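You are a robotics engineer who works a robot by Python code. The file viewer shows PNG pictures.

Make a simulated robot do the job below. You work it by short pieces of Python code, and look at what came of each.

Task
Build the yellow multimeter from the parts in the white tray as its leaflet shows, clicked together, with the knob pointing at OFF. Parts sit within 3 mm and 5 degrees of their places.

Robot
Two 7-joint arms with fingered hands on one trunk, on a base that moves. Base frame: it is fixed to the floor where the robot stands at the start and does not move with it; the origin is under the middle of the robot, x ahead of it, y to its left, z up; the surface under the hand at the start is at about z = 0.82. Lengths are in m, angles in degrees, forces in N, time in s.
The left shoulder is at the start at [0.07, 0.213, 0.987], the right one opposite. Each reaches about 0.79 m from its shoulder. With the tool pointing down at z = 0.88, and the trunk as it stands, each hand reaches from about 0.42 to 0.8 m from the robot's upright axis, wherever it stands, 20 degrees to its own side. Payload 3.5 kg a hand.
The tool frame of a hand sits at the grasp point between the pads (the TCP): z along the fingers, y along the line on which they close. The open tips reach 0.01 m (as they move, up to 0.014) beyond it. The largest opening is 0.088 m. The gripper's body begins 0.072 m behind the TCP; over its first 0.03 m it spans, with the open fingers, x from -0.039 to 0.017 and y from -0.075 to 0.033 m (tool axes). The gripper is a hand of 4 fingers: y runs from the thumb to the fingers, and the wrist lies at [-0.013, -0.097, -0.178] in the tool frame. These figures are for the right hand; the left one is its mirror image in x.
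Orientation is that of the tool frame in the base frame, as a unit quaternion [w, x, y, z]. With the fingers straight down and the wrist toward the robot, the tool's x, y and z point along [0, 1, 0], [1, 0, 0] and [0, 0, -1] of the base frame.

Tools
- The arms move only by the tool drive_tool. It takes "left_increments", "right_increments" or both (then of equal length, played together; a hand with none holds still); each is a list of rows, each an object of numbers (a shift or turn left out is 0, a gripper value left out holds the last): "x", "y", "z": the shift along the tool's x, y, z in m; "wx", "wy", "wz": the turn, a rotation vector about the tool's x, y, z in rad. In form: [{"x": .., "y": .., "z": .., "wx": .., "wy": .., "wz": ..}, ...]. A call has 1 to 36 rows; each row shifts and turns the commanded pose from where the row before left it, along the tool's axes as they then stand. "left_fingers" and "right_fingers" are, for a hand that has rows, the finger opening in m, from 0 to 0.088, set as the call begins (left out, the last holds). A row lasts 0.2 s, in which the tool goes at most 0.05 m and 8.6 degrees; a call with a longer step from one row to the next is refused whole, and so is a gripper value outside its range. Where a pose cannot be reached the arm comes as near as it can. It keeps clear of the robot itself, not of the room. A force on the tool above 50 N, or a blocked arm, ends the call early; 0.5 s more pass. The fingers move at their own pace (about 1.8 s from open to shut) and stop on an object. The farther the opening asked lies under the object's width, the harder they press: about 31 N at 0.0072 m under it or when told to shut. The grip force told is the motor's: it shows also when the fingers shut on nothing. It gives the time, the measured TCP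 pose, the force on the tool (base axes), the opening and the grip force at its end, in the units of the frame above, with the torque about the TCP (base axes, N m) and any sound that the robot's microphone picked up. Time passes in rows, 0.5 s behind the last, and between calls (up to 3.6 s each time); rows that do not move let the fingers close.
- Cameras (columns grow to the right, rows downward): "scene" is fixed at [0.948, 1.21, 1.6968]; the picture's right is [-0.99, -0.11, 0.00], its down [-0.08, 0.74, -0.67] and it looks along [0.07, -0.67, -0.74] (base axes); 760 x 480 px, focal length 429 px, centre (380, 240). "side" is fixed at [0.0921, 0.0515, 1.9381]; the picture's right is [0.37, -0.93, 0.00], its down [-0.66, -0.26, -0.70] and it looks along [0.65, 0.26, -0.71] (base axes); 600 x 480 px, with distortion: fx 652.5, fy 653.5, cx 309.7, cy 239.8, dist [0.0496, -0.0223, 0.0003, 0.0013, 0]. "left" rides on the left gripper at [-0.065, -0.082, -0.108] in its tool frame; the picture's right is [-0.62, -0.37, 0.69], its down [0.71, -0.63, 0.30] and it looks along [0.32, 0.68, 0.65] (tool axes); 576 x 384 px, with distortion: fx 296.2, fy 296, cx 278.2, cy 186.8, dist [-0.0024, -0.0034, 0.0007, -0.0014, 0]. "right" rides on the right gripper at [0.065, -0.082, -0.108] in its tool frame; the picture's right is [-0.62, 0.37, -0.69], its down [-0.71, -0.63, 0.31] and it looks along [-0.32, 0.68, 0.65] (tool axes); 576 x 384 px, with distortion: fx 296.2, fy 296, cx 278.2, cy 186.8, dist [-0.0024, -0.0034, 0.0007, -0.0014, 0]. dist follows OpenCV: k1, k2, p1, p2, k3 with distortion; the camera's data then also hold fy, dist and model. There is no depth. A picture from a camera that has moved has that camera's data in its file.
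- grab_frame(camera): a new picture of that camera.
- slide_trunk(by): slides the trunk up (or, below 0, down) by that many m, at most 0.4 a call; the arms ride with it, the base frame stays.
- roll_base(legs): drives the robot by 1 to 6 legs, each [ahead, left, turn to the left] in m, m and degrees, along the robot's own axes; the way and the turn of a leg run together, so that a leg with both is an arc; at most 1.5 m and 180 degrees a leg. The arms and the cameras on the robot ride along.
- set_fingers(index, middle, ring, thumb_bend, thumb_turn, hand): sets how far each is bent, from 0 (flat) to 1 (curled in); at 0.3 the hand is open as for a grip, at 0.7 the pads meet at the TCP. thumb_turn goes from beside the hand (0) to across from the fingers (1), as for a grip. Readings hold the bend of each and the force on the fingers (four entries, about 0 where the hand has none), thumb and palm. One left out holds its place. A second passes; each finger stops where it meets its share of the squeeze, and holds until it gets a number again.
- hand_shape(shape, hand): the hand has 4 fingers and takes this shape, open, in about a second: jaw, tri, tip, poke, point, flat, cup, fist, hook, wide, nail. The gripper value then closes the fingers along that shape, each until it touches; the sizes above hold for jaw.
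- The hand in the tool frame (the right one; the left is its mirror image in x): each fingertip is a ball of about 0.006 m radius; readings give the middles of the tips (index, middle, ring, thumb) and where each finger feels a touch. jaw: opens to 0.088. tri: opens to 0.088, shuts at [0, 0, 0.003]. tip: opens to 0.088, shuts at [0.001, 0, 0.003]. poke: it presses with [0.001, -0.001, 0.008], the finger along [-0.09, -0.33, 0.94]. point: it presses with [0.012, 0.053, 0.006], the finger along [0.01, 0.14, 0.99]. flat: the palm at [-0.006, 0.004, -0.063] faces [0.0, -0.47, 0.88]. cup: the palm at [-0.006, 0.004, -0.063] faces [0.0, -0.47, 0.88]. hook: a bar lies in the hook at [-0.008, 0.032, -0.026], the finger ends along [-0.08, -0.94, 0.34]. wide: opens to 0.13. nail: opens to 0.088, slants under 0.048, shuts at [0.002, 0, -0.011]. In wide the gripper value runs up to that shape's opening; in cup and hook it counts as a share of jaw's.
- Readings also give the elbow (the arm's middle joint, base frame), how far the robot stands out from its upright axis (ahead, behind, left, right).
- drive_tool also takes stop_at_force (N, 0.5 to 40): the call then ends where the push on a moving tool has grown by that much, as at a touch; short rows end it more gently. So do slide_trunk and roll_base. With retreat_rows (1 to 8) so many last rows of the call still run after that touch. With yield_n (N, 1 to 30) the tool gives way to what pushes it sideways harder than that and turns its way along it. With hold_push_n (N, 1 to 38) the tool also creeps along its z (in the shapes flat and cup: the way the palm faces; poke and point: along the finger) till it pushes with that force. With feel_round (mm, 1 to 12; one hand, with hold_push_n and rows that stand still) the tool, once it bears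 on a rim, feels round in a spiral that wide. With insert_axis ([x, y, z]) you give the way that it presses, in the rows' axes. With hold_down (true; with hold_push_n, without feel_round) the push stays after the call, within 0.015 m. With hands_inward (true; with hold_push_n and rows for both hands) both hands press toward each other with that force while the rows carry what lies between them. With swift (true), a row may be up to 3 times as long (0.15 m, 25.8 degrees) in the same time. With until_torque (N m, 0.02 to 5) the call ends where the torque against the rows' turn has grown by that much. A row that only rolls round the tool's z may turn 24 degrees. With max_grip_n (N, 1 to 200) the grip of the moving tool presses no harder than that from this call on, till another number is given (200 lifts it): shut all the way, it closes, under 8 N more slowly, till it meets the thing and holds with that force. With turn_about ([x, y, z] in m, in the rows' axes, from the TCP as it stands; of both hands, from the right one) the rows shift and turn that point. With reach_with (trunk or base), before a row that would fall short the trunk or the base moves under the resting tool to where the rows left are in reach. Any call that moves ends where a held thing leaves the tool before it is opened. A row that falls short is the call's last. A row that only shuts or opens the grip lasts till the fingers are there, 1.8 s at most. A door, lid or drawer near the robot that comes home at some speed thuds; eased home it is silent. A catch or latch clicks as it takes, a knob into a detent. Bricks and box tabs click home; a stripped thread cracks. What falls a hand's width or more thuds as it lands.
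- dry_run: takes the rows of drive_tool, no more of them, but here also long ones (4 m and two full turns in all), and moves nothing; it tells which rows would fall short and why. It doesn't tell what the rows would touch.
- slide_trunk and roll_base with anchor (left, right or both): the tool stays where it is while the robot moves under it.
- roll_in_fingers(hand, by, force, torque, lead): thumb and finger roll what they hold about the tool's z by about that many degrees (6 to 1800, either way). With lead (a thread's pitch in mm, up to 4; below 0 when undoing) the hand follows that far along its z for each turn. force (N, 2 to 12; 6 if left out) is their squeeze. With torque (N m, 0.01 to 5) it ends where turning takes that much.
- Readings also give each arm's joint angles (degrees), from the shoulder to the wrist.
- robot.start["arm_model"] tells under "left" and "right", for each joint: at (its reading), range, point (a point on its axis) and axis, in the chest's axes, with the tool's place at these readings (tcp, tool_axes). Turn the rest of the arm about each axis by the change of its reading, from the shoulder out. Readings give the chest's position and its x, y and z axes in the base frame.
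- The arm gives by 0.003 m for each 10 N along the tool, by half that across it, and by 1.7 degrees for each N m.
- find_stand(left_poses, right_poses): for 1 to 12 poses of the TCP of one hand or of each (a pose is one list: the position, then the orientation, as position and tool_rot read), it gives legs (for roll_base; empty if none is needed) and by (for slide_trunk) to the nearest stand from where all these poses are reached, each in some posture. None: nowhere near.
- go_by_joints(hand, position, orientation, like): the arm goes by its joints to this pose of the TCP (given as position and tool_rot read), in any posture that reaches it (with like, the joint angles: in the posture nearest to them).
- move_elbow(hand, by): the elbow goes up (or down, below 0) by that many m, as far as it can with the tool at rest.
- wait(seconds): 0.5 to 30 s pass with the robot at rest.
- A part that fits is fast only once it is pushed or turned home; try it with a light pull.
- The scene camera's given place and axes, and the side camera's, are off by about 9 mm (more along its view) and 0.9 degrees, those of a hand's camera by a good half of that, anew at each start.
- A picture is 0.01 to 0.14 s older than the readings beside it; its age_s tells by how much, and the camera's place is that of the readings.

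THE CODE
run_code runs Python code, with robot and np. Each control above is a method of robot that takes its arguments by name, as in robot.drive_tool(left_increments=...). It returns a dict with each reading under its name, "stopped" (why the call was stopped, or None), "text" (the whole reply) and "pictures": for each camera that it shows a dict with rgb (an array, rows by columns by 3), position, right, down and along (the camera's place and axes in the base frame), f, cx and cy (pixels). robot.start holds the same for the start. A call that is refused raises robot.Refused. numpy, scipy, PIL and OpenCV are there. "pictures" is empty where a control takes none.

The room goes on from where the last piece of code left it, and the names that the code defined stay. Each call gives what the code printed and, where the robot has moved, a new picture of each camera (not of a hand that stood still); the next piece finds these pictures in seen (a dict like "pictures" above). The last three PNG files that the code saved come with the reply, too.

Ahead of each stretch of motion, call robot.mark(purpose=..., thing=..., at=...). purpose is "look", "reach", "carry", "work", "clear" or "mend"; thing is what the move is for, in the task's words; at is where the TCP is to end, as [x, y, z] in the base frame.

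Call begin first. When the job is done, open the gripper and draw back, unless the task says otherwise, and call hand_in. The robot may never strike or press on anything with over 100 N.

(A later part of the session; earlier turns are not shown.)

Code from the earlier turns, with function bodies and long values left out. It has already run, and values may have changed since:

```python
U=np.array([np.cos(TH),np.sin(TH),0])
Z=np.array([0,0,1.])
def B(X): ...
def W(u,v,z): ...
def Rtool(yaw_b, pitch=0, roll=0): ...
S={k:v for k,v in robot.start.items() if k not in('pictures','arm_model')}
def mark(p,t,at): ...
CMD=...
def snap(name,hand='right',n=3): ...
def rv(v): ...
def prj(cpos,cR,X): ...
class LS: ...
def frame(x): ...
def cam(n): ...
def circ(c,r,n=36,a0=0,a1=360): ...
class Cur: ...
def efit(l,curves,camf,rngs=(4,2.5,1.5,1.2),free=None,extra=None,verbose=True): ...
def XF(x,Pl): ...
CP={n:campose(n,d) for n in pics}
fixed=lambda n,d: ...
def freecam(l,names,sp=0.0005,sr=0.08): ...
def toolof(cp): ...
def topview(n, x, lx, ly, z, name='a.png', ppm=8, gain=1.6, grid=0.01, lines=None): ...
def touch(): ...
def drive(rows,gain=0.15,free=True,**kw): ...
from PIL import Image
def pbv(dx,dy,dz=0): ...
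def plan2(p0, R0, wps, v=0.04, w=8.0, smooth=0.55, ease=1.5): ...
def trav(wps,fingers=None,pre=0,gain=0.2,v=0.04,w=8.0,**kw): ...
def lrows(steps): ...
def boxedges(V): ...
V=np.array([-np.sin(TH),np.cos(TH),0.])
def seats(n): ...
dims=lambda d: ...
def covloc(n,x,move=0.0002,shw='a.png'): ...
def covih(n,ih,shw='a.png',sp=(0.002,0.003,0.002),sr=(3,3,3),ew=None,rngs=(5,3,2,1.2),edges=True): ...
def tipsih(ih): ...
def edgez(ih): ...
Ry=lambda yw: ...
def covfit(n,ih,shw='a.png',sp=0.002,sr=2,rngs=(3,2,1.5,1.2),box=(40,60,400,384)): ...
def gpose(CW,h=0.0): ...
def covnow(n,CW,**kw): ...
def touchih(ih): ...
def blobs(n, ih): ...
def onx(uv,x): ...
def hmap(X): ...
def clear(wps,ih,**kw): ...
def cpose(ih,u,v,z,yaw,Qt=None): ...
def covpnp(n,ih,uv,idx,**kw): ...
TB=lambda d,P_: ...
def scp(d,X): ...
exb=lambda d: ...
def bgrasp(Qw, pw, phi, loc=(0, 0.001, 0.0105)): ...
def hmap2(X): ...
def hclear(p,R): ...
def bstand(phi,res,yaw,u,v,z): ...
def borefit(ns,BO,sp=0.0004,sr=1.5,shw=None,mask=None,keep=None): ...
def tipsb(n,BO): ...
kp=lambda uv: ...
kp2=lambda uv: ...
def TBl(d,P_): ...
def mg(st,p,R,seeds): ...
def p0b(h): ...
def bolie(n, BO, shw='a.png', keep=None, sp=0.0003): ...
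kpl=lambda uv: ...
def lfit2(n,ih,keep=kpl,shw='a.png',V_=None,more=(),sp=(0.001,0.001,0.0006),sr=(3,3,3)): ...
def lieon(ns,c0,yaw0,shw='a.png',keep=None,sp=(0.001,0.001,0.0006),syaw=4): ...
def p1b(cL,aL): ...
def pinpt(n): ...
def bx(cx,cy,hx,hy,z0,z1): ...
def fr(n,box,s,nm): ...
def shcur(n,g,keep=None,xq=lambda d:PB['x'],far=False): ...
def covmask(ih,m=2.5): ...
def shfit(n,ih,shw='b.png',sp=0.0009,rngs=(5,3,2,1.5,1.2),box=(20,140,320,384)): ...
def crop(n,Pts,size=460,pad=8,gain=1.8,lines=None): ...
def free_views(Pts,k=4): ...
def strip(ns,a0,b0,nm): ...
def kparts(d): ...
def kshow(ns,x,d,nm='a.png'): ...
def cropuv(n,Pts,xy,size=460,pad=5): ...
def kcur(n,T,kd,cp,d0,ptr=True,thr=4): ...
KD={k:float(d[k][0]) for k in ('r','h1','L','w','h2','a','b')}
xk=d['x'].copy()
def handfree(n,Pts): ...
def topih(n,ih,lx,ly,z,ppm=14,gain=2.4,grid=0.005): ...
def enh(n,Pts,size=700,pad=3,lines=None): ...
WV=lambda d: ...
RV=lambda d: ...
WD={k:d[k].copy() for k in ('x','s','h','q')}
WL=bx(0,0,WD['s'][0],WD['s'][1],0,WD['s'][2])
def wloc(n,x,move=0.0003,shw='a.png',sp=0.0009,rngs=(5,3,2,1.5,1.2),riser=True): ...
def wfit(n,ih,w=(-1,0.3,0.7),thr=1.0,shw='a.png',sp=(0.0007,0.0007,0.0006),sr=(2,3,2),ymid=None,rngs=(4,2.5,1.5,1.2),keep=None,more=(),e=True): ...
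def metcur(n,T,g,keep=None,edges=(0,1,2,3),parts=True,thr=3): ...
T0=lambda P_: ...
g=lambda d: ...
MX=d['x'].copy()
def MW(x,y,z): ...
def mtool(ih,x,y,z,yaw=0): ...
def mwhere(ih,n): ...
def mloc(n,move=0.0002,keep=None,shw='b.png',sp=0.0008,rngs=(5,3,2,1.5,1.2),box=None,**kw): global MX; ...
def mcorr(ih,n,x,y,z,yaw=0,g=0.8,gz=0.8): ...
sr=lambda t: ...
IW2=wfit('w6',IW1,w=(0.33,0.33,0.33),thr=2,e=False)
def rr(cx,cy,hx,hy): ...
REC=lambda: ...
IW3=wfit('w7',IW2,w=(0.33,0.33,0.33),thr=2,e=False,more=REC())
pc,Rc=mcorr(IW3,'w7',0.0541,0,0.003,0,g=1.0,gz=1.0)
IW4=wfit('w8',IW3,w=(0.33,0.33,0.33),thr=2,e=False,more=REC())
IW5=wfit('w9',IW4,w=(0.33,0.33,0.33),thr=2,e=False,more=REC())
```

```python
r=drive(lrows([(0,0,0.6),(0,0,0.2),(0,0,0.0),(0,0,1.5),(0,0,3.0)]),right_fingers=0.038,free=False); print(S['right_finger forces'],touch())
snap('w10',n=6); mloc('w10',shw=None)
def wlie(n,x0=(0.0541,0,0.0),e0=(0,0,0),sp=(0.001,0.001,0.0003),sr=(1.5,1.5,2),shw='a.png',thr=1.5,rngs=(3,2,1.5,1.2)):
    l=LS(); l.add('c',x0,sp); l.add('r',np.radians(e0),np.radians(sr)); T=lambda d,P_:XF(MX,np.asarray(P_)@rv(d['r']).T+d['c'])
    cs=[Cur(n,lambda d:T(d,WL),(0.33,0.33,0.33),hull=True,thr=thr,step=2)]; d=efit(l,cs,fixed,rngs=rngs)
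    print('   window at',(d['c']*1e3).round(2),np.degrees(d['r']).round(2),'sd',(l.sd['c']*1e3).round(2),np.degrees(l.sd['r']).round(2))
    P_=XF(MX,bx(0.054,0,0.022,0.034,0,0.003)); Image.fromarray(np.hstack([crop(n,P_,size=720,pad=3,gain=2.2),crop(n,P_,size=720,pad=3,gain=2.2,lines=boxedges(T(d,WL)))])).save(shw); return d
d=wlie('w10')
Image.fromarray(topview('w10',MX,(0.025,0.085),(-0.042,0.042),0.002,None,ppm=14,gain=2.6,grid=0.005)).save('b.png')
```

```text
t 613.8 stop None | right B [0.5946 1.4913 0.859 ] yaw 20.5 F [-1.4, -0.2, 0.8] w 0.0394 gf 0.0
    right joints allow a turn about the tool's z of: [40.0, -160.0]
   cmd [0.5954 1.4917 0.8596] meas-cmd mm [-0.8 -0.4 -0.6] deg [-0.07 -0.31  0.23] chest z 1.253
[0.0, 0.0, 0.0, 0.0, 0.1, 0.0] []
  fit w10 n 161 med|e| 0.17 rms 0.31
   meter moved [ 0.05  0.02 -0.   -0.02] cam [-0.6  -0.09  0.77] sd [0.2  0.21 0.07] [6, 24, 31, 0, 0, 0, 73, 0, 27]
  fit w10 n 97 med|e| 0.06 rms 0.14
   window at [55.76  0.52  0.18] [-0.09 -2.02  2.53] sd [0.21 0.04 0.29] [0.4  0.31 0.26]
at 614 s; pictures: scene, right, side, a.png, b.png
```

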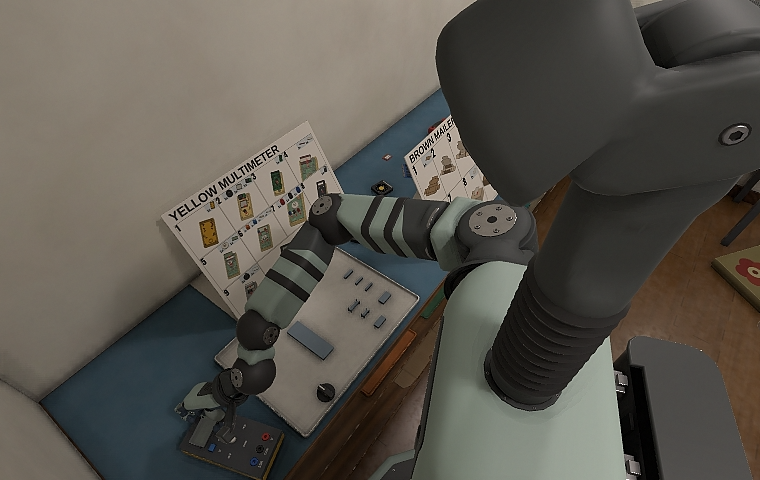

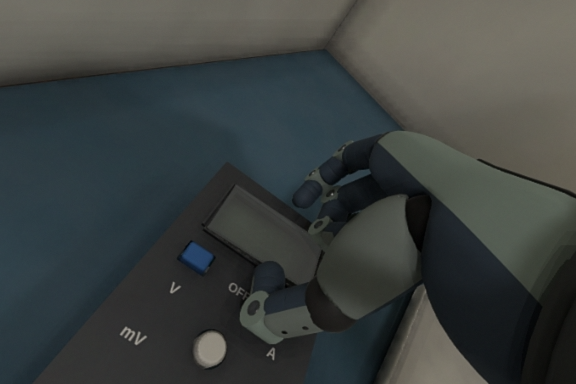

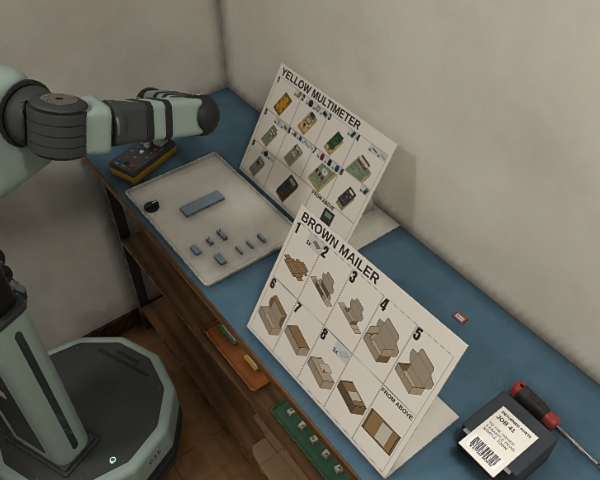

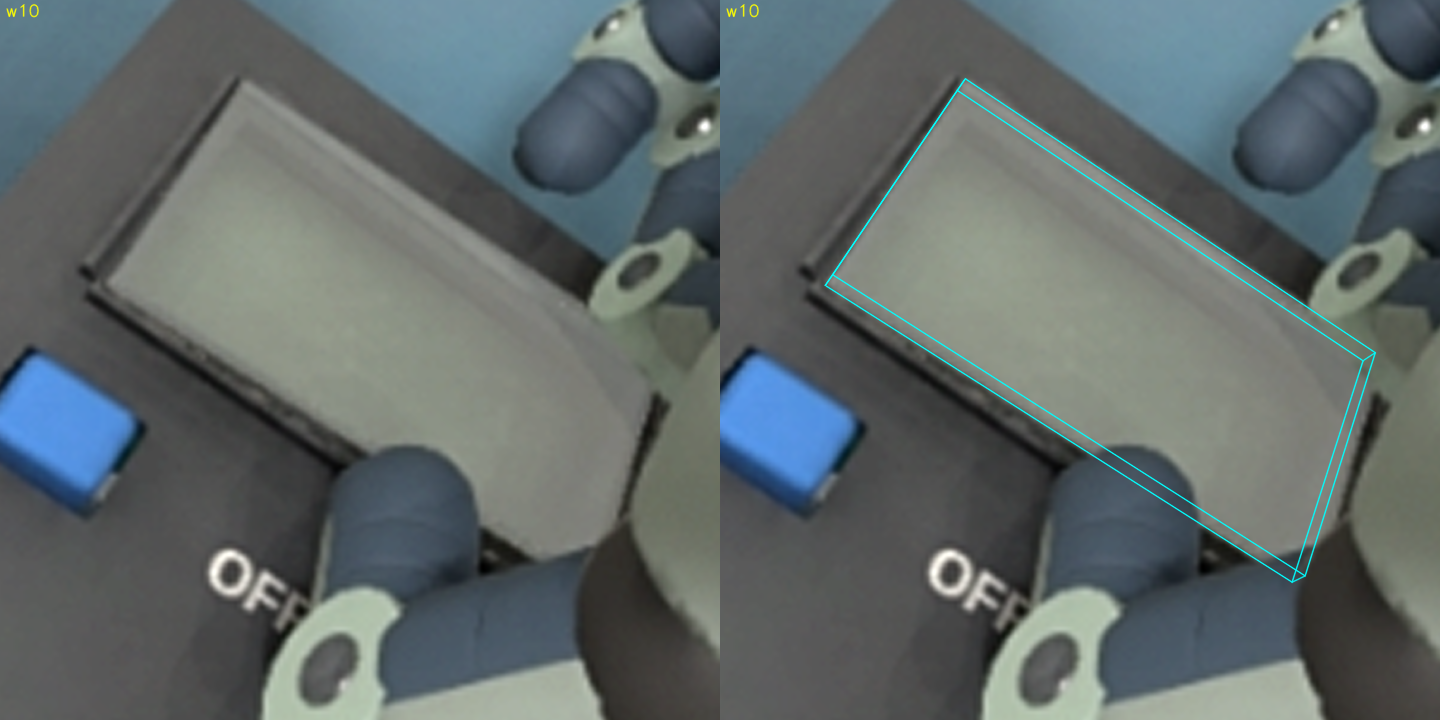

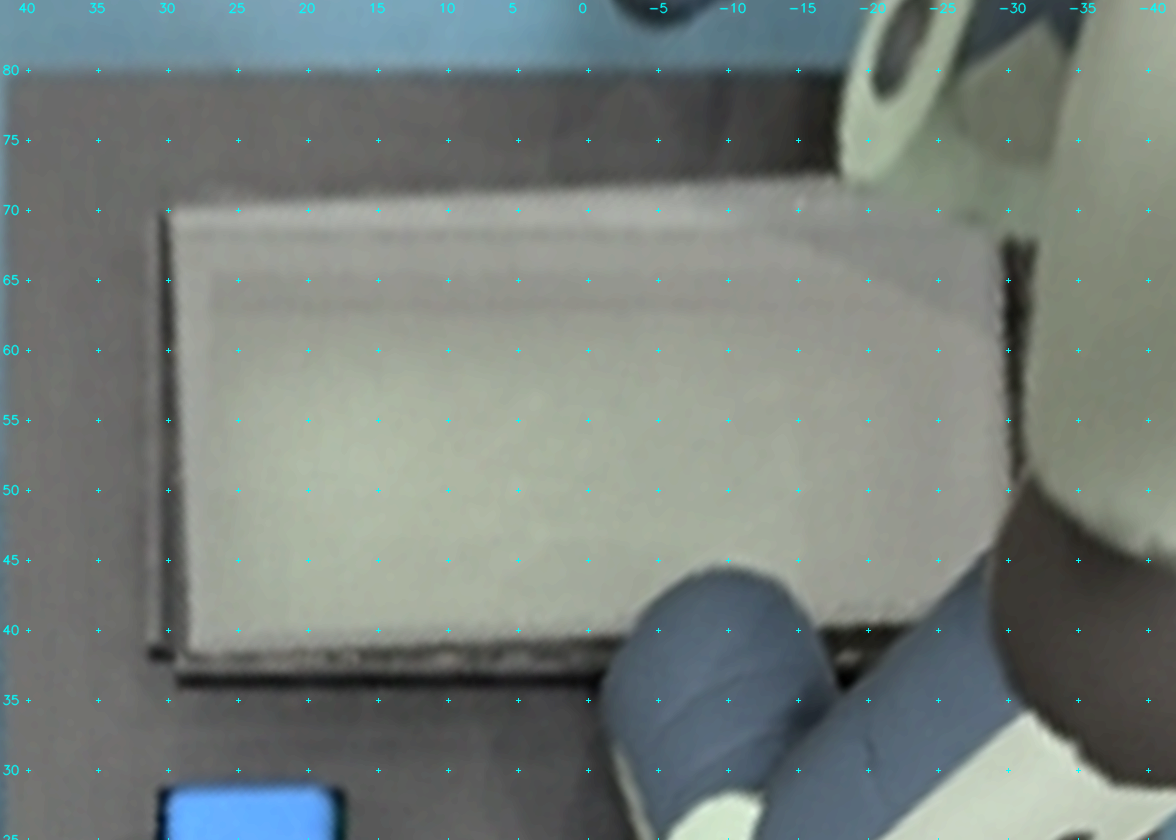

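```python
d=wlie('w10',x0=(0.055,0.0003,0.0015),e0=(-1.5,-1,2),sp=(0.002,0.002,0.002),sr=(4,4,3))
Cw=np.array([[a*WD['s'][0],b*WD['s'][1],0] for a,b in ((-1,1),(1,1),(1,-1),(-1,-1))])@rv(d['r']).T+d['c']; print((Cw*1e3).round(2))
print(frame(MX)[1].T@(cam('w10')[0]-frame(MX)[0])*1e3)
def mballs(n):
    p,R=toolof(cam(n)); q,Q=frame(MX); return ((np.array(S['right_fingertips'])@R.T+p-q)@Q*1e3).round(1)
print(mballs('w10'))
for z in (0.0008,0.0015,0.0022):
    d_=wlie('w10',x0=(0.055,0.0003,z),e0=(-1.5,-1,2),sp=(0.002,0.002,0.00003),sr=(4,4,3),shw='t.png'); print(((np.array([[a*WD['s'][0],b*WD['s'][1],0] for a,b in ((-1,1),(1,1),(1,-1),(-1,-1))])@rv(d_['r']).T+d_['c'])*1e3).round(1).tolist())
```

```text
fit w10 n 96 med|e| 0.07 rms 0.10
   window at [54.87  0.49  1.44] [-0.2  -1.04  2.49] sd [1.11 0.05 1.54] [0.41 1.27 0.27]
[[ 38.89  28.48   1.06]
 [ 68.36  29.76   1.59]
 [ 70.85 -27.49   1.81]
 [ 41.38 -28.78   1.28]]
[-34.9363  26.4103 125.0698]
[[ 80.6  -4.3  13.8]
 [ 51.5 -21.4  38.8]
 [ 48.  -37.1  41.5]
 [ 28.7  -5.7  14.1]]
  fit w10 n 97 med|e| 0.06 rms 0.10
   window at [55.33  0.51  0.8 ] [-0.2  -1.55  2.51] sd [0.04 0.04 0.03] [0.4  0.2  0.27]
[[39.3, 28.5, 0.3], [68.8, 29.8, 1.1], [71.3, -27.5, 1.3], [41.8, -28.8, 0.5]]
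  fit w10 n 96 med|e| 0.07 rms 0.10
   window at [54.82  0.49  1.5 ] [-0.2  -0.98  2.49] sd [0.04 0.04 0.03] [0.41 0.2  0.27]
[[38.8, 28.5, 1.1], [68.3, 29.8, 1.6], [70.8, -27.5, 1.9], [41.3, -28.8, 1.4]]
  fit w10 n 96 med|e| 0.07 rms 0.10
   window at [54.32  0.47  2.2 ] [-0.2  -0.42  2.5 ] sd [0.04 0.04 0.03] [0.4  0.2  0.27]
[[38.3, 28.5, 2.0], [67.8, 29.7, 2.2], [70.3, -27.5, 2.4], [40.8, -28.8, 2.2]]
at 614 s; pictures: a.png, t.png
```

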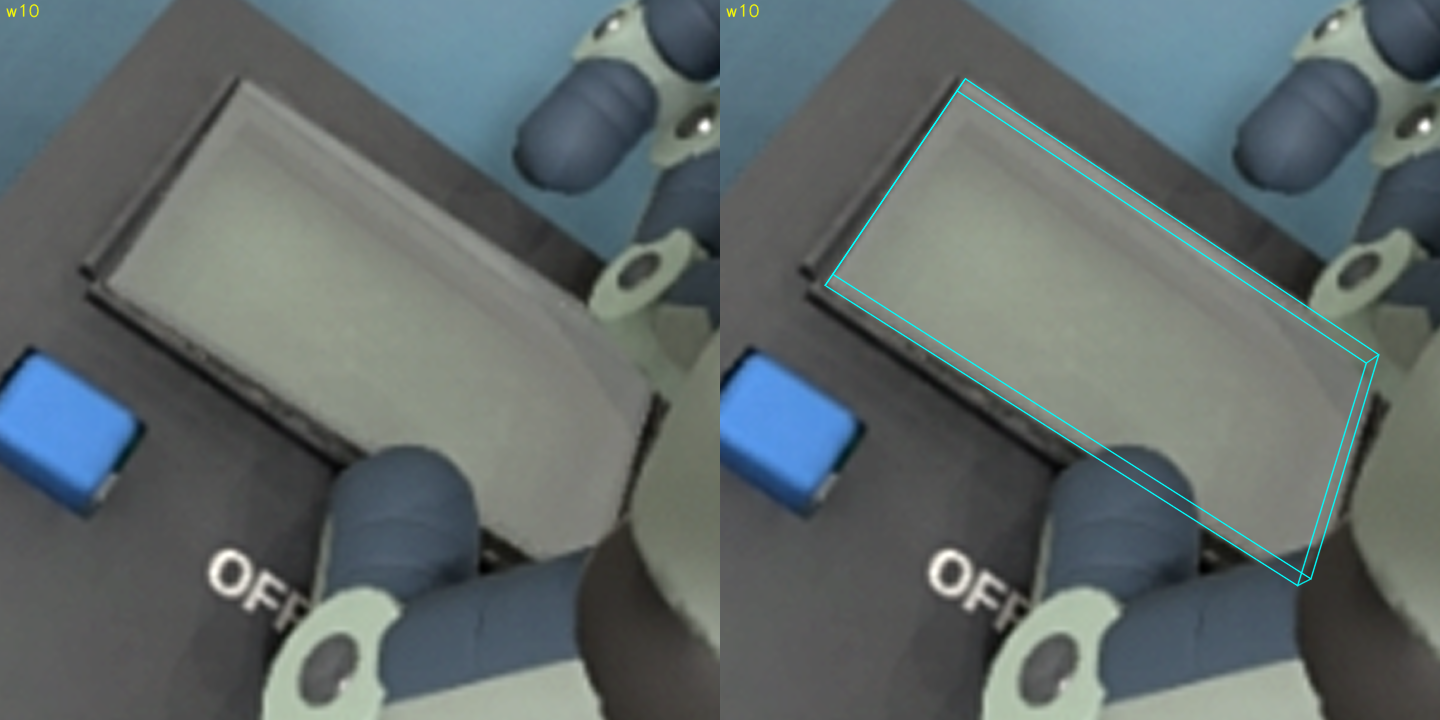

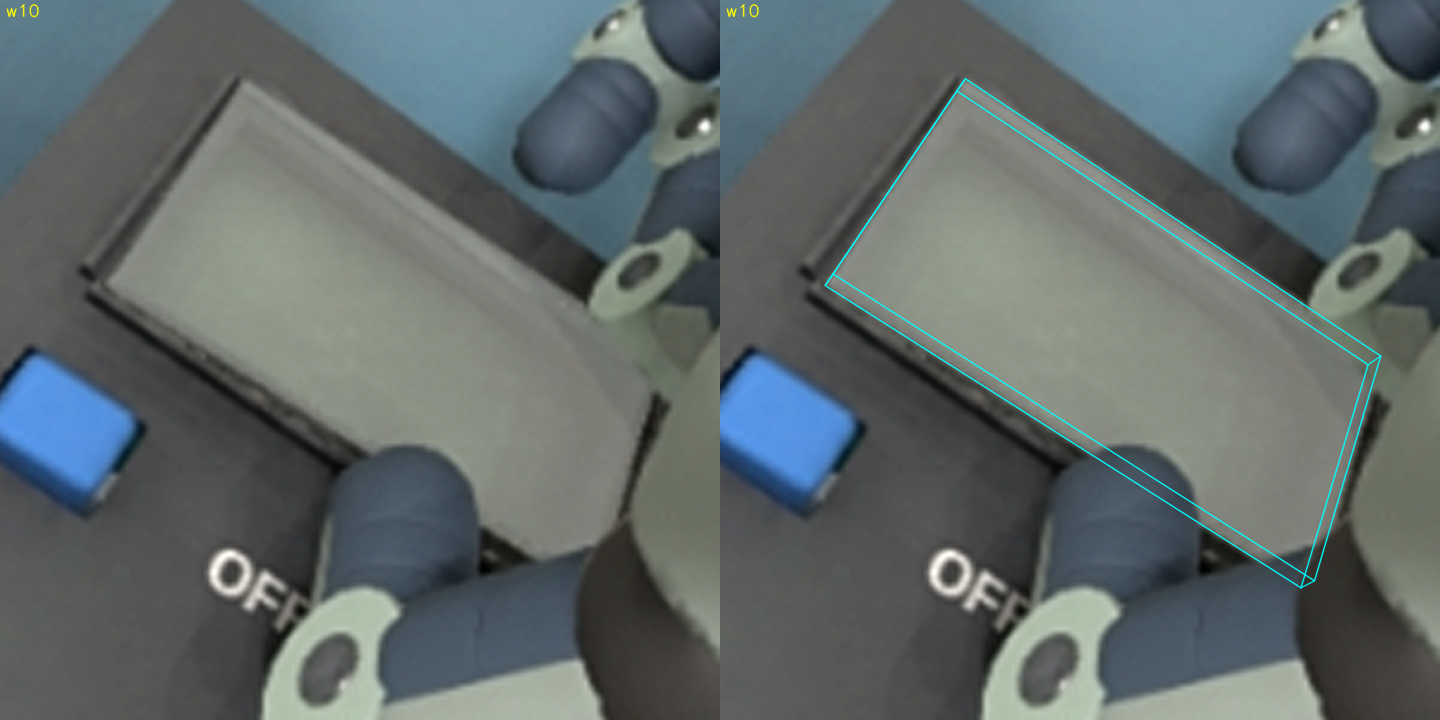

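```python
NP=np.array([0.0015,0,-0.004])
pt,Rt=toolof(CP['w10']); e=pt-CMD['p']
Rn=Rtool(np.degrees(MX[3]),-1.0,11)
p1=MW(0.056,-0.015,0.0085)-Rn@NP-e*0.7
mark('mend','window',p1-Z*0.004)
r=trav([(p1,Rn,0.004),(p1-Z*0.007,Rn,0.001)],w=2.5,fingers=0.005,max_grip_n=20,stop_at_force=3.0,free=False); print(S['right_finger forces'],touch())
snap('w11',n=6); mloc('w11',shw=None); print(mballs('w11'))
d=wlie('w11',x0=(0.0548,0.0005,0.0015),e0=(0,-1,2.5),sp=(0.001,0.001,0.0007),sr=(3,3,2))
```

```text
t 616.9 stop stopped in row 12 (right hand): the force on the tool changed by as much as was asked; the commanded pose now lies on the row's line, as far along as the tool got | right B [0.6002 1.4801 0.8548] yaw 19.4 F [0.3, -0.4, 1.6] w 0.0047 gf 0.0
    right joints allow a turn about the tool's z of: [30.0, -150.0] | stopped in row 12 (right hand): the force on the tool changed by as much as was asked; the commanded pose now lies on the row's line, as far along as the tool got
   cmd [0.6002 1.4801 0.8545] meas-cmd mm [0.  0.  0.3] deg [ 0.06 -0.27  0.07] chest z 1.253
[1.0, 0.1, 0.1, 0.0, 0.6, 0.0] ['right_touch: [[0.0006, 0.0088, -0.0057], -, -, [-0.0014, -0.004, -0.0047]]']
  fit w11 n 196 med|e| 0.21 rms 0.37
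   meter moved [ 0.01  0.05 -0.    0.05] cam [ 0.07 -0.54  1.32] sd [0.2  0.21 0.06] [8, 20, 30, 0, 0, 0, 77, 30, 31]
[[ 66.3 -13.6  10. ]
 [ 53.6 -29.8  37. ]
 [ 50.7 -44.3  39.3]
 [ 48.1 -14.4  10.4]]
  fit w11 n 115 med|e| 0.07 rms 0.11
   window at [54.17  0.66  2.1 ] [-0.58 -1.67  1.72] sd [0.25 0.04 0.34] [0.32 0.37 0.21]
at 617 s; pictures: scene, right, side, a.png
```

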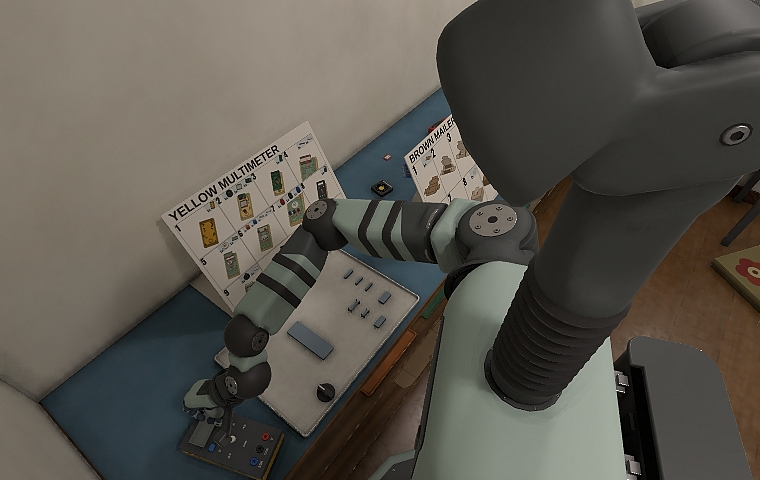

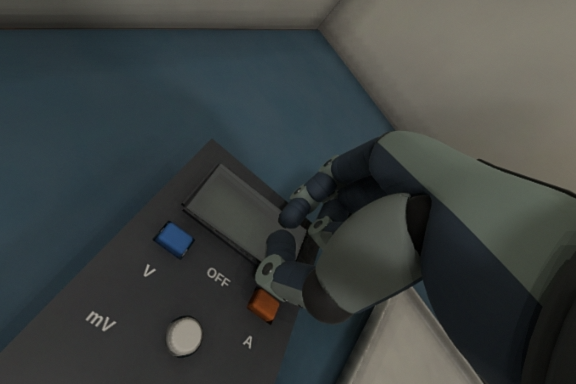

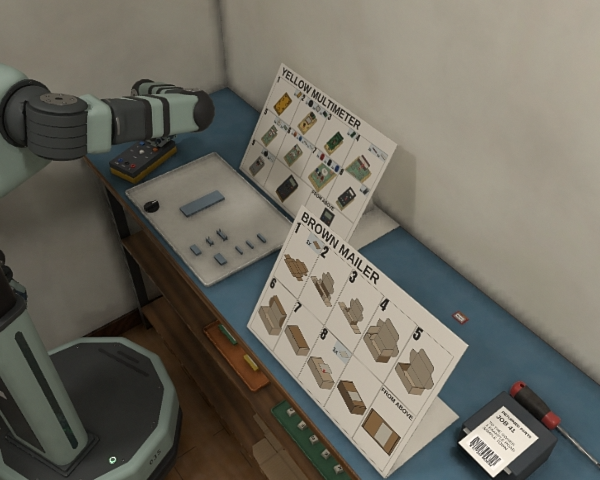

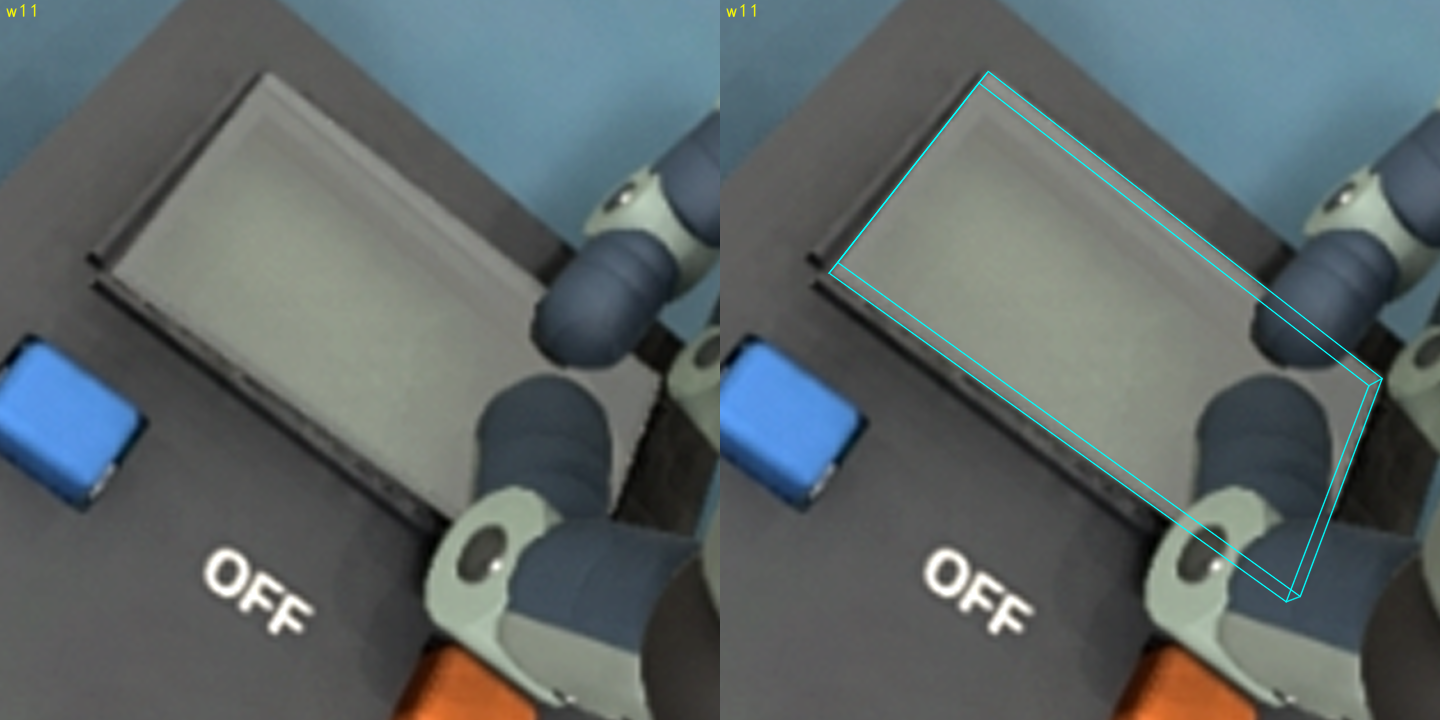

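```python
p1=CMD['p']+pbv(-0.0015,-0.0011)-Z*0.0008; Rn=rv([0,0,np.radians(-1.5)])@CMD['R']
r=trav([(p1,Rn,0.0005),(p1-Z*0.001,Rn,0.0006)],w=0.6,free=False); print(S['right_finger forces'],touch())
snap('w12',n=6); mloc('w12',shw=None); print(mballs('w12'))
d=wlie('w12',x0=(0.0541,0.0003,0.0012),e0=(0,-1,1),sp=(0.001,0.001,0.001),sr=(3,3,2))
```

```text
t 618.6 stop None | right B [0.5992 1.4789 0.8539] yaw 18.3 F [0.6, 0.4, 3.2] w 0.0054 gf 0.0
    right joints allow a turn about the tool's z of: [30.0, -160.0] | heard: snap
   cmd [0.5992 1.4786 0.8527] meas-cmd mm [0.  0.3 1.2] deg [-0.07 -0.12  0.43] chest z 1.2533
[0.0, 0.0, 0.0, 0.0, 3.7, 0.0] ['right_touch: [-, -, -, [-0.0015, -0.0059, -0.005]]']
  fit w12 n 182 med|e| 0.24 rms 0.39
   meter moved [ 0.02  0.01 -0.   -0.06] cam [-0.18  0.12  0.98] sd [0.2  0.21 0.06] [8, 23, 34, 0, 0, 0, 74, 13, 30]
[[ 64.8 -14.    8.5]
 [ 51.8 -29.8  35.6]
 [ 48.6 -44.3  37.9]
 [ 46.4 -15.5  10.1]]
  fit w12 n 111 med|e| 0.06 rms 0.12
   window at [53.29  0.61  1.47] [0.19 0.78 0.32] sd [0.32 0.04 0.43] [0.31 0.4  0.21]
at 619 s; pictures: scene, side, a.png
```

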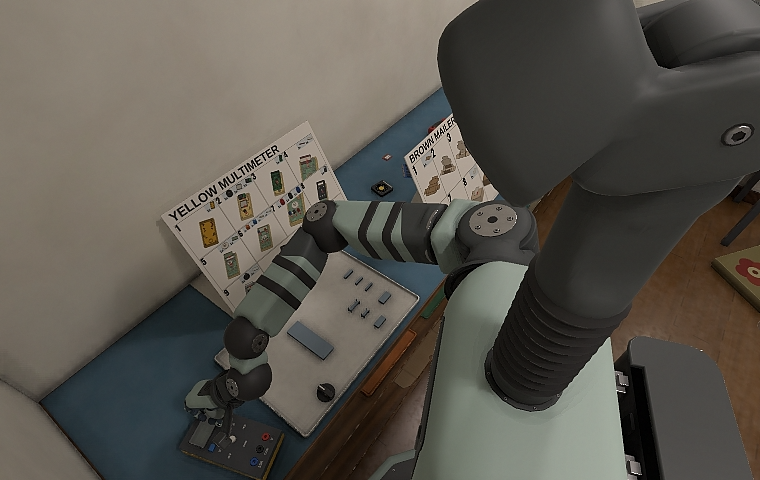

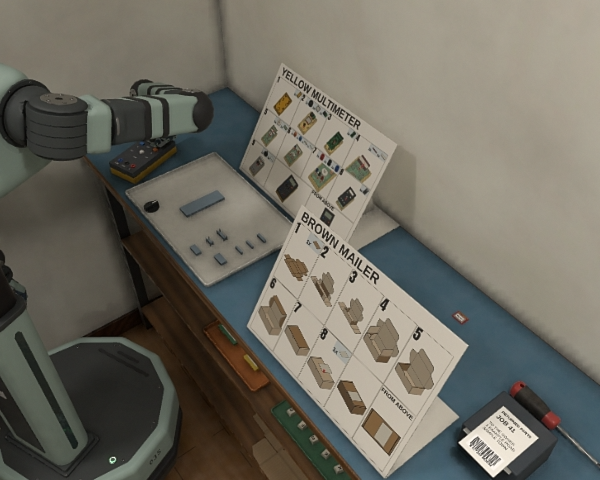

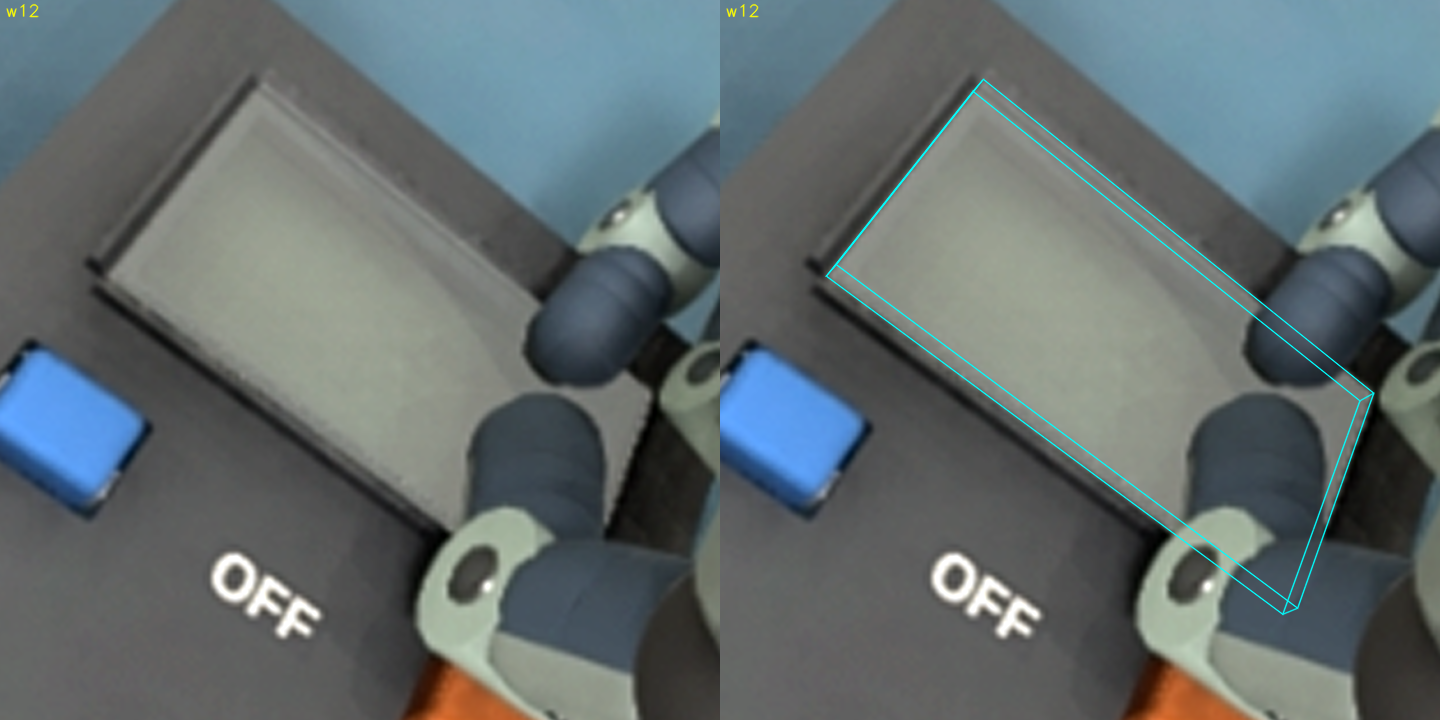

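```python
RK=Rtool(90.15,-1.0,0); KPIN=np.array([0.0018,-0.0005,-0.0104])
pK=XF(xk,[[0,0,0.0120]])[0]-RK@KPIN
p0=CMD['p'].copy(); R0=CMD['R'].copy()
wps=[(p0+Z*0.022,R0,0.01),(W(0.555,1.40,0.878),Rtool(50,-1,4)),(pK+Z*0.030+U*0.008+V*0.012,RK,0.03),(pK+Z*0.013,RK,0.008)]
rows=plan2(p0,R0,wps)[0]; print(len(rows),robot.dry_run(right_increments=rows+[dict(z=0.007)]*2)['text'][:200])
mark('reach','knob',pK)
r=trav(wps,fingers=0.020,gain=0.3,max_grip_n=5); print(S['right_joint angles'],S['right_fingertips'])
snap('n20',n=5)
def kloc(n,x,move=0.0004,shw='a.png',rngs=((5,3),(2,1.5),(1.2,1.2))):
    CP.pop(n,None); l=LS(); l.add('x',x,[move,move,1e-5,move/0.015]); cf=freecam(l,[n],0.001,0.12)
    for rn in rngs:
        cs=kcur(n,lambda d,P_:XF(d['x'],P_),lambda d:KD,cf(n,l.v),l.v); d=efit(l,cs,cf,rngs=rn,verbose=rn[0]<1.3)
    CP[n]=cf(n,d); pt,Rt=toolof(CP[n]); q_,Q_=frame(d['x'])
    print('   knob',d['x'].round(4),'cam',(B(d['dp'+n])*1e3).round(2),'sd',(l.sd['dp'+n]*1e3).round(2),'seen-cmd',(B(pt-CMD['p'])*1e3).round(1))
    print('   balls in knob',((np.array(S['right_fingertips'])[[0,3]]@Rt.T+pt-q_)@Q_*1e3).round(1).tolist(),'pinch pt',((pt+Rt@KPIN-q_)@Q_*1e3).round(2),touch())
    if shw:
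        disc,ridge,ptr=kparts(KD); x=d['x']; Ls=[XF(x,circ([0,0,z],KD['r'],40)) for z in (0,KD['h1'])]+boxedges(XF(x,ridge))+[XF(x,ptr[[4,5,6,7,4]])]; P_=XF(x,bx(0,0,0.022,0.028,0,0.02))
        Image.fromarray(np.hstack([crop(n,P_,size=720,pad=3,gain=2.2),crop(n,P_,size=720,pad=3,gain=2.2,lines=Ls)])).save(shw)
    return d['x'].copy()
xk=kloc('n20',xk)
c=prj(*cam('n20'),MW(0.054,0,0)[None])[0]; print(c)
```

```text
16 every row is in reach
right fingertips at the last pose, as now bent (base frame): [[1.076, 0.88, 0.836], [1.078, 0.864, 0.866], [1.088, 0.854, 0.872], [1.067, 0.864, 0.838]]
t 622.6 stop None | right B [0.4745 1.2971 0.8403] yaw 90.4 F [-0.2, -0.3, 0.3] w 0.0203 gf 0.1
    right joints allow a turn about the tool's z of: [110.0, -130.0]
   cmd [0.4732 1.2985 0.8394] meas-cmd mm [ 1.3 -1.4  0.9] deg [-0.14 -0.12  0.26] chest z 1.2531
[75.7, 56.6, 55.9, 124.1, 12.9, 19.7, -115.8] [[0.0023, 0.0163, -0.0098], [-0.0071, -0.0031, -0.0398], [-0.0209, -0.0059, -0.0449], [0.0014, -0.0174, -0.0111]]
  fit n20 n 81 med|e| 0.13 rms 0.27
   knob [0.4712 1.2977 0.8248 0.0225] cam [ 1.01  0.66 -0.13] sd [0.39 0.38 0.21] seen-cmd [ 1.7 -0.4 -0.3]
   balls in knob [[2.0, 16.1, 24.6], [2.3, -17.6, 25.4]] pinch pt [ 2.18 -0.73 24.95] []
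[421.8352 170.4903]
at 623 s; pictures: scene, right, side, a.png
```

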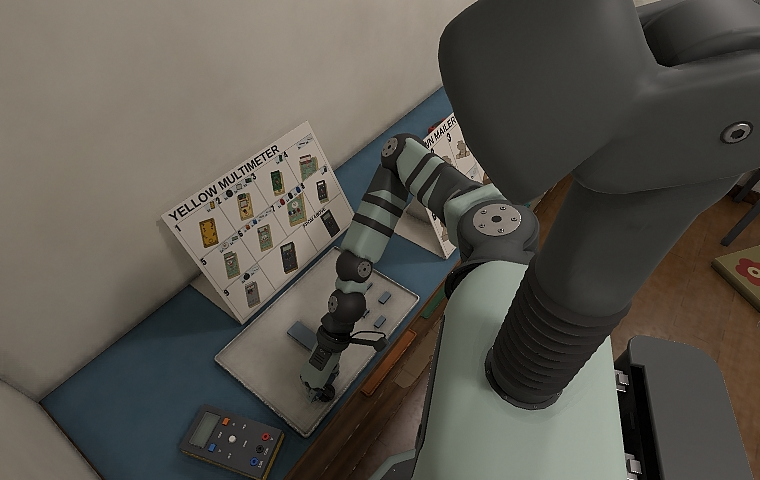

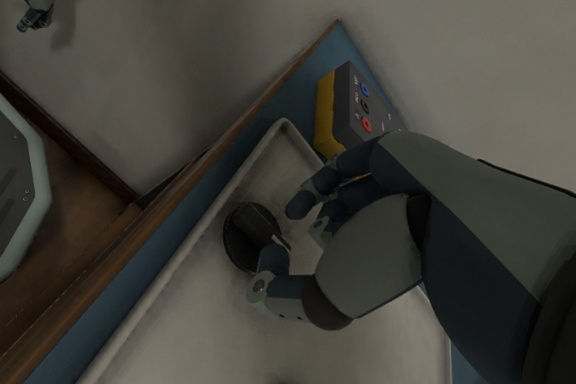

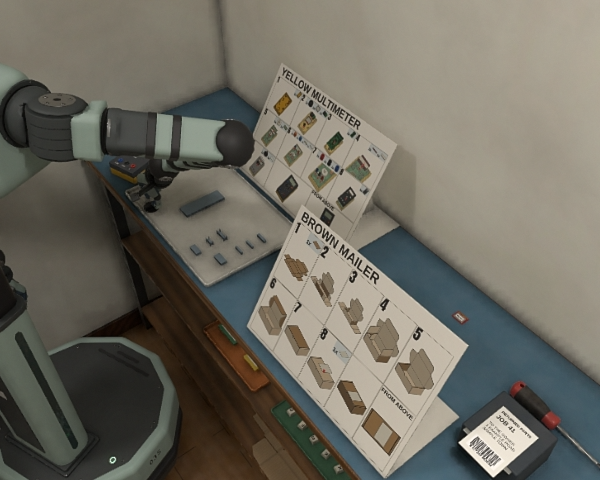

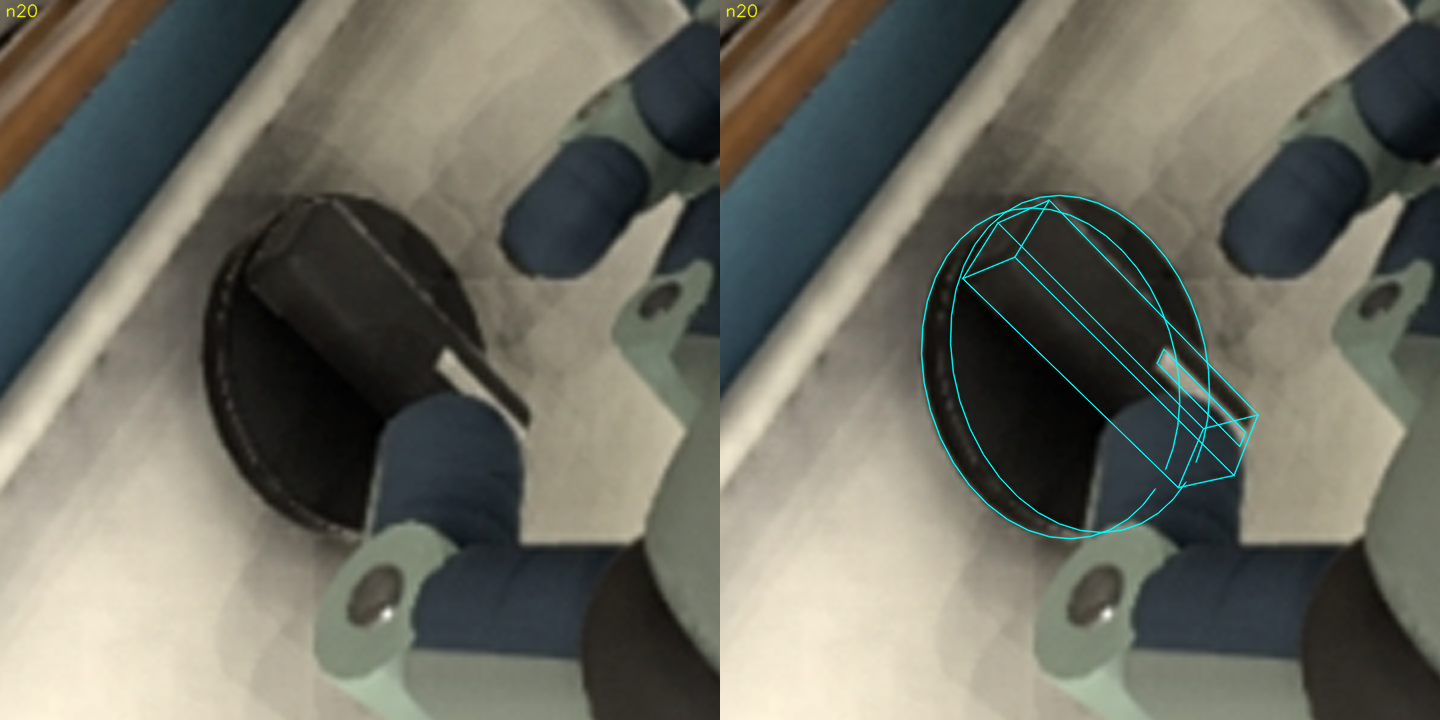

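```python
q_,Q_=frame(xk); dlt=Q_@np.array([-0.0018,0.0006,-0.0131])
r=trav([(CMD['p']+dlt*[1,1,0.55],CMD['R'],0.004),(CMD['p']+dlt,CMD['R'],0.002)],stop_at_force=2.5,free=False)
snap('n21',n=5); xk=kloc('n21',xk); print(S['right_finger forces'])
```

```text
t 624.3 stop None | right B [0.4723 1.2977 0.8269] yaw 90.4 F [0.8, -0.6, 0.2] w 0.0203 gf 0.2
    right joints allow a turn about the tool's z of: [110.0, -130.0]
   cmd [0.4718 1.2986 0.8266] meas-cmd mm [ 0.6 -1.   0.3] deg [-0.09 -0.08  0.18] chest z 1.2531
  fit n21 n 65 med|e| 0.28 rms 0.36
   knob [0.471  1.2978 0.8248 0.0127] cam [ 1.62 -0.47  0.65] sd [0.42 0.39 0.28] seen-cmd [ 1.4 -0.3  0.3]
   balls in knob [[-0.0, 16.7, 12.2], [0.6, -17.1, 12.9]] pinch pt [ 0.36 -0.14 12.49] []
[0.0, 0.1, 0.0, 0.1, 0.0, 0.0]
at 624 s; pictures: scene, right, side, a.png
```

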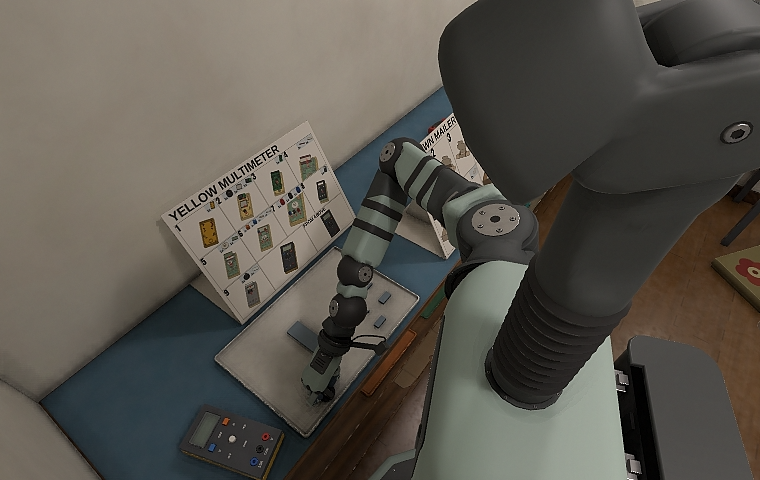

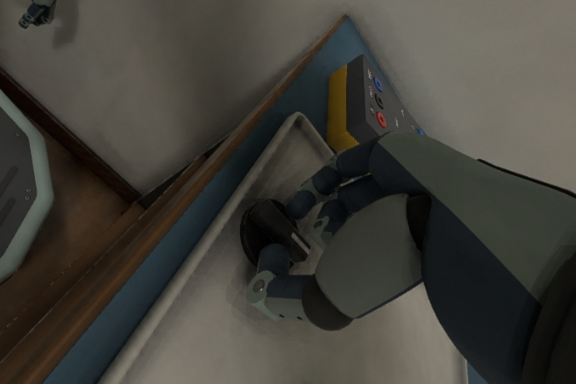

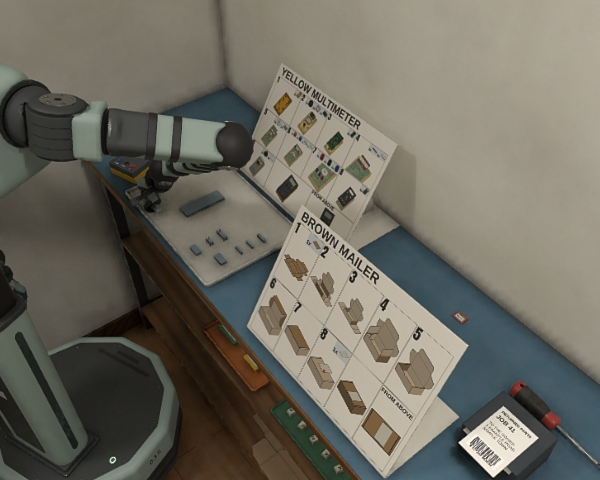

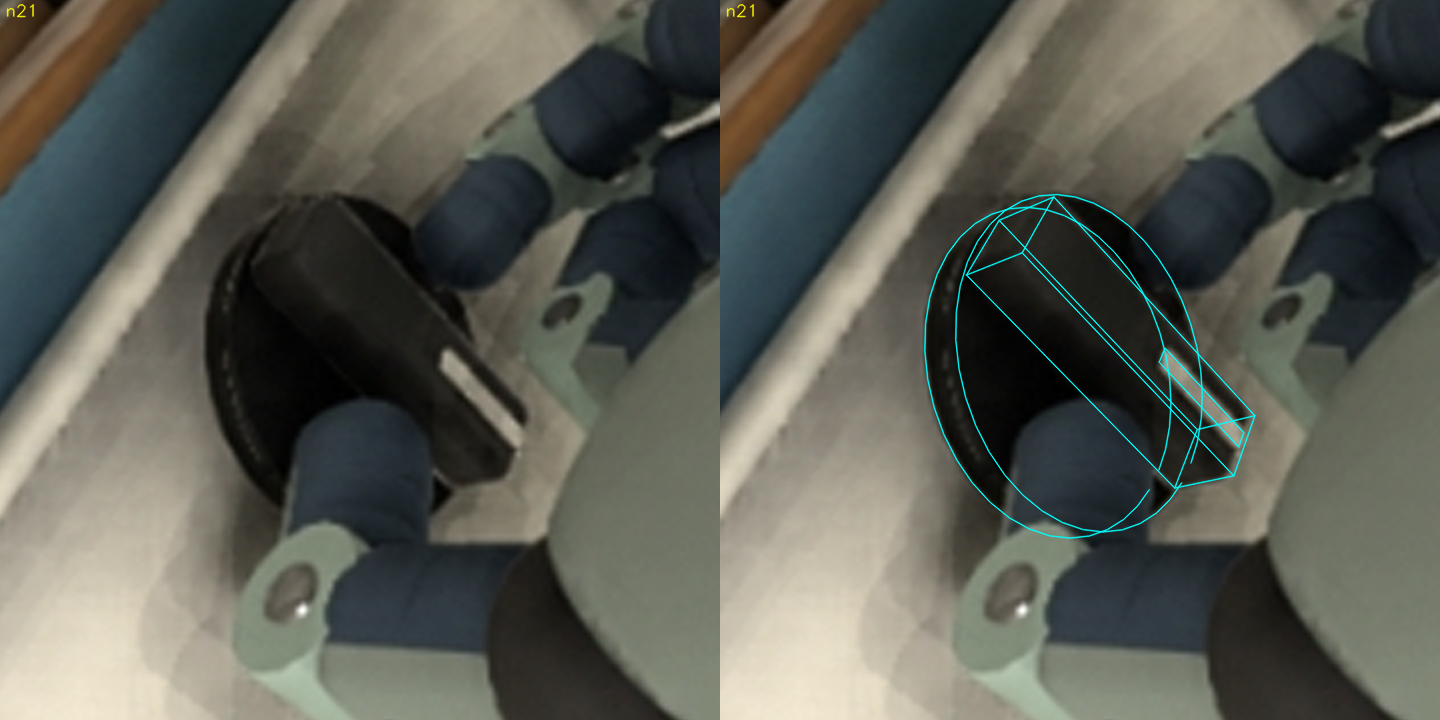

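```python
r=drive(lrows([(0,0,-0.9)])+[{}]*6,right_fingers=0.0,max_grip_n=5,gain=0); print(S['right_fingertips'],S['right_finger forces'])
snap('n22',n=5); xk2=kloc('n22',xk,move=0.001)
```

```text
t 626.6 stop None | right B [0.473  1.2995 0.8261] yaw 90.4 F [0.7, -1.0, -0.4] w 0.0059 gf 5.3
    right joints allow a turn about the tool's z of: [110.0, -130.0]
   cmd [0.4718 1.2986 0.8257] meas-cmd mm [1.2 0.9 0.4] deg [-0.09 -0.08  0.18] chest z 1.2531
[[0.0028, 0.008, -0.01], [-0.0071, -0.0015, -0.0483], [-0.0194, -0.0055, -0.0535], [0.0011, -0.0118, -0.0115]] [4.3, 0.0, 0.0, 0.1, 4.3, 0.1]
  fit n22 n 37 med|e| 0.18 rms 0.33
   knob [ 0.4712  1.2976  0.8248 -0.0041] cam [-0.25  0.22  1.62] sd [0.72 0.71 0.36] seen-cmd [0.8 0.6 1.6]
   balls in knob [[-1.6, 9.4, 12.6], [0.3, -10.4, 13.8]] pinch pt [-0.49  0.94 12.88] ['right_touch: [[0.0014, 0.0027, -0.0079], -, -, [0.0015, -0.0085, -0.011]]']
at 627 s; pictures: scene, right, side, a.png
```

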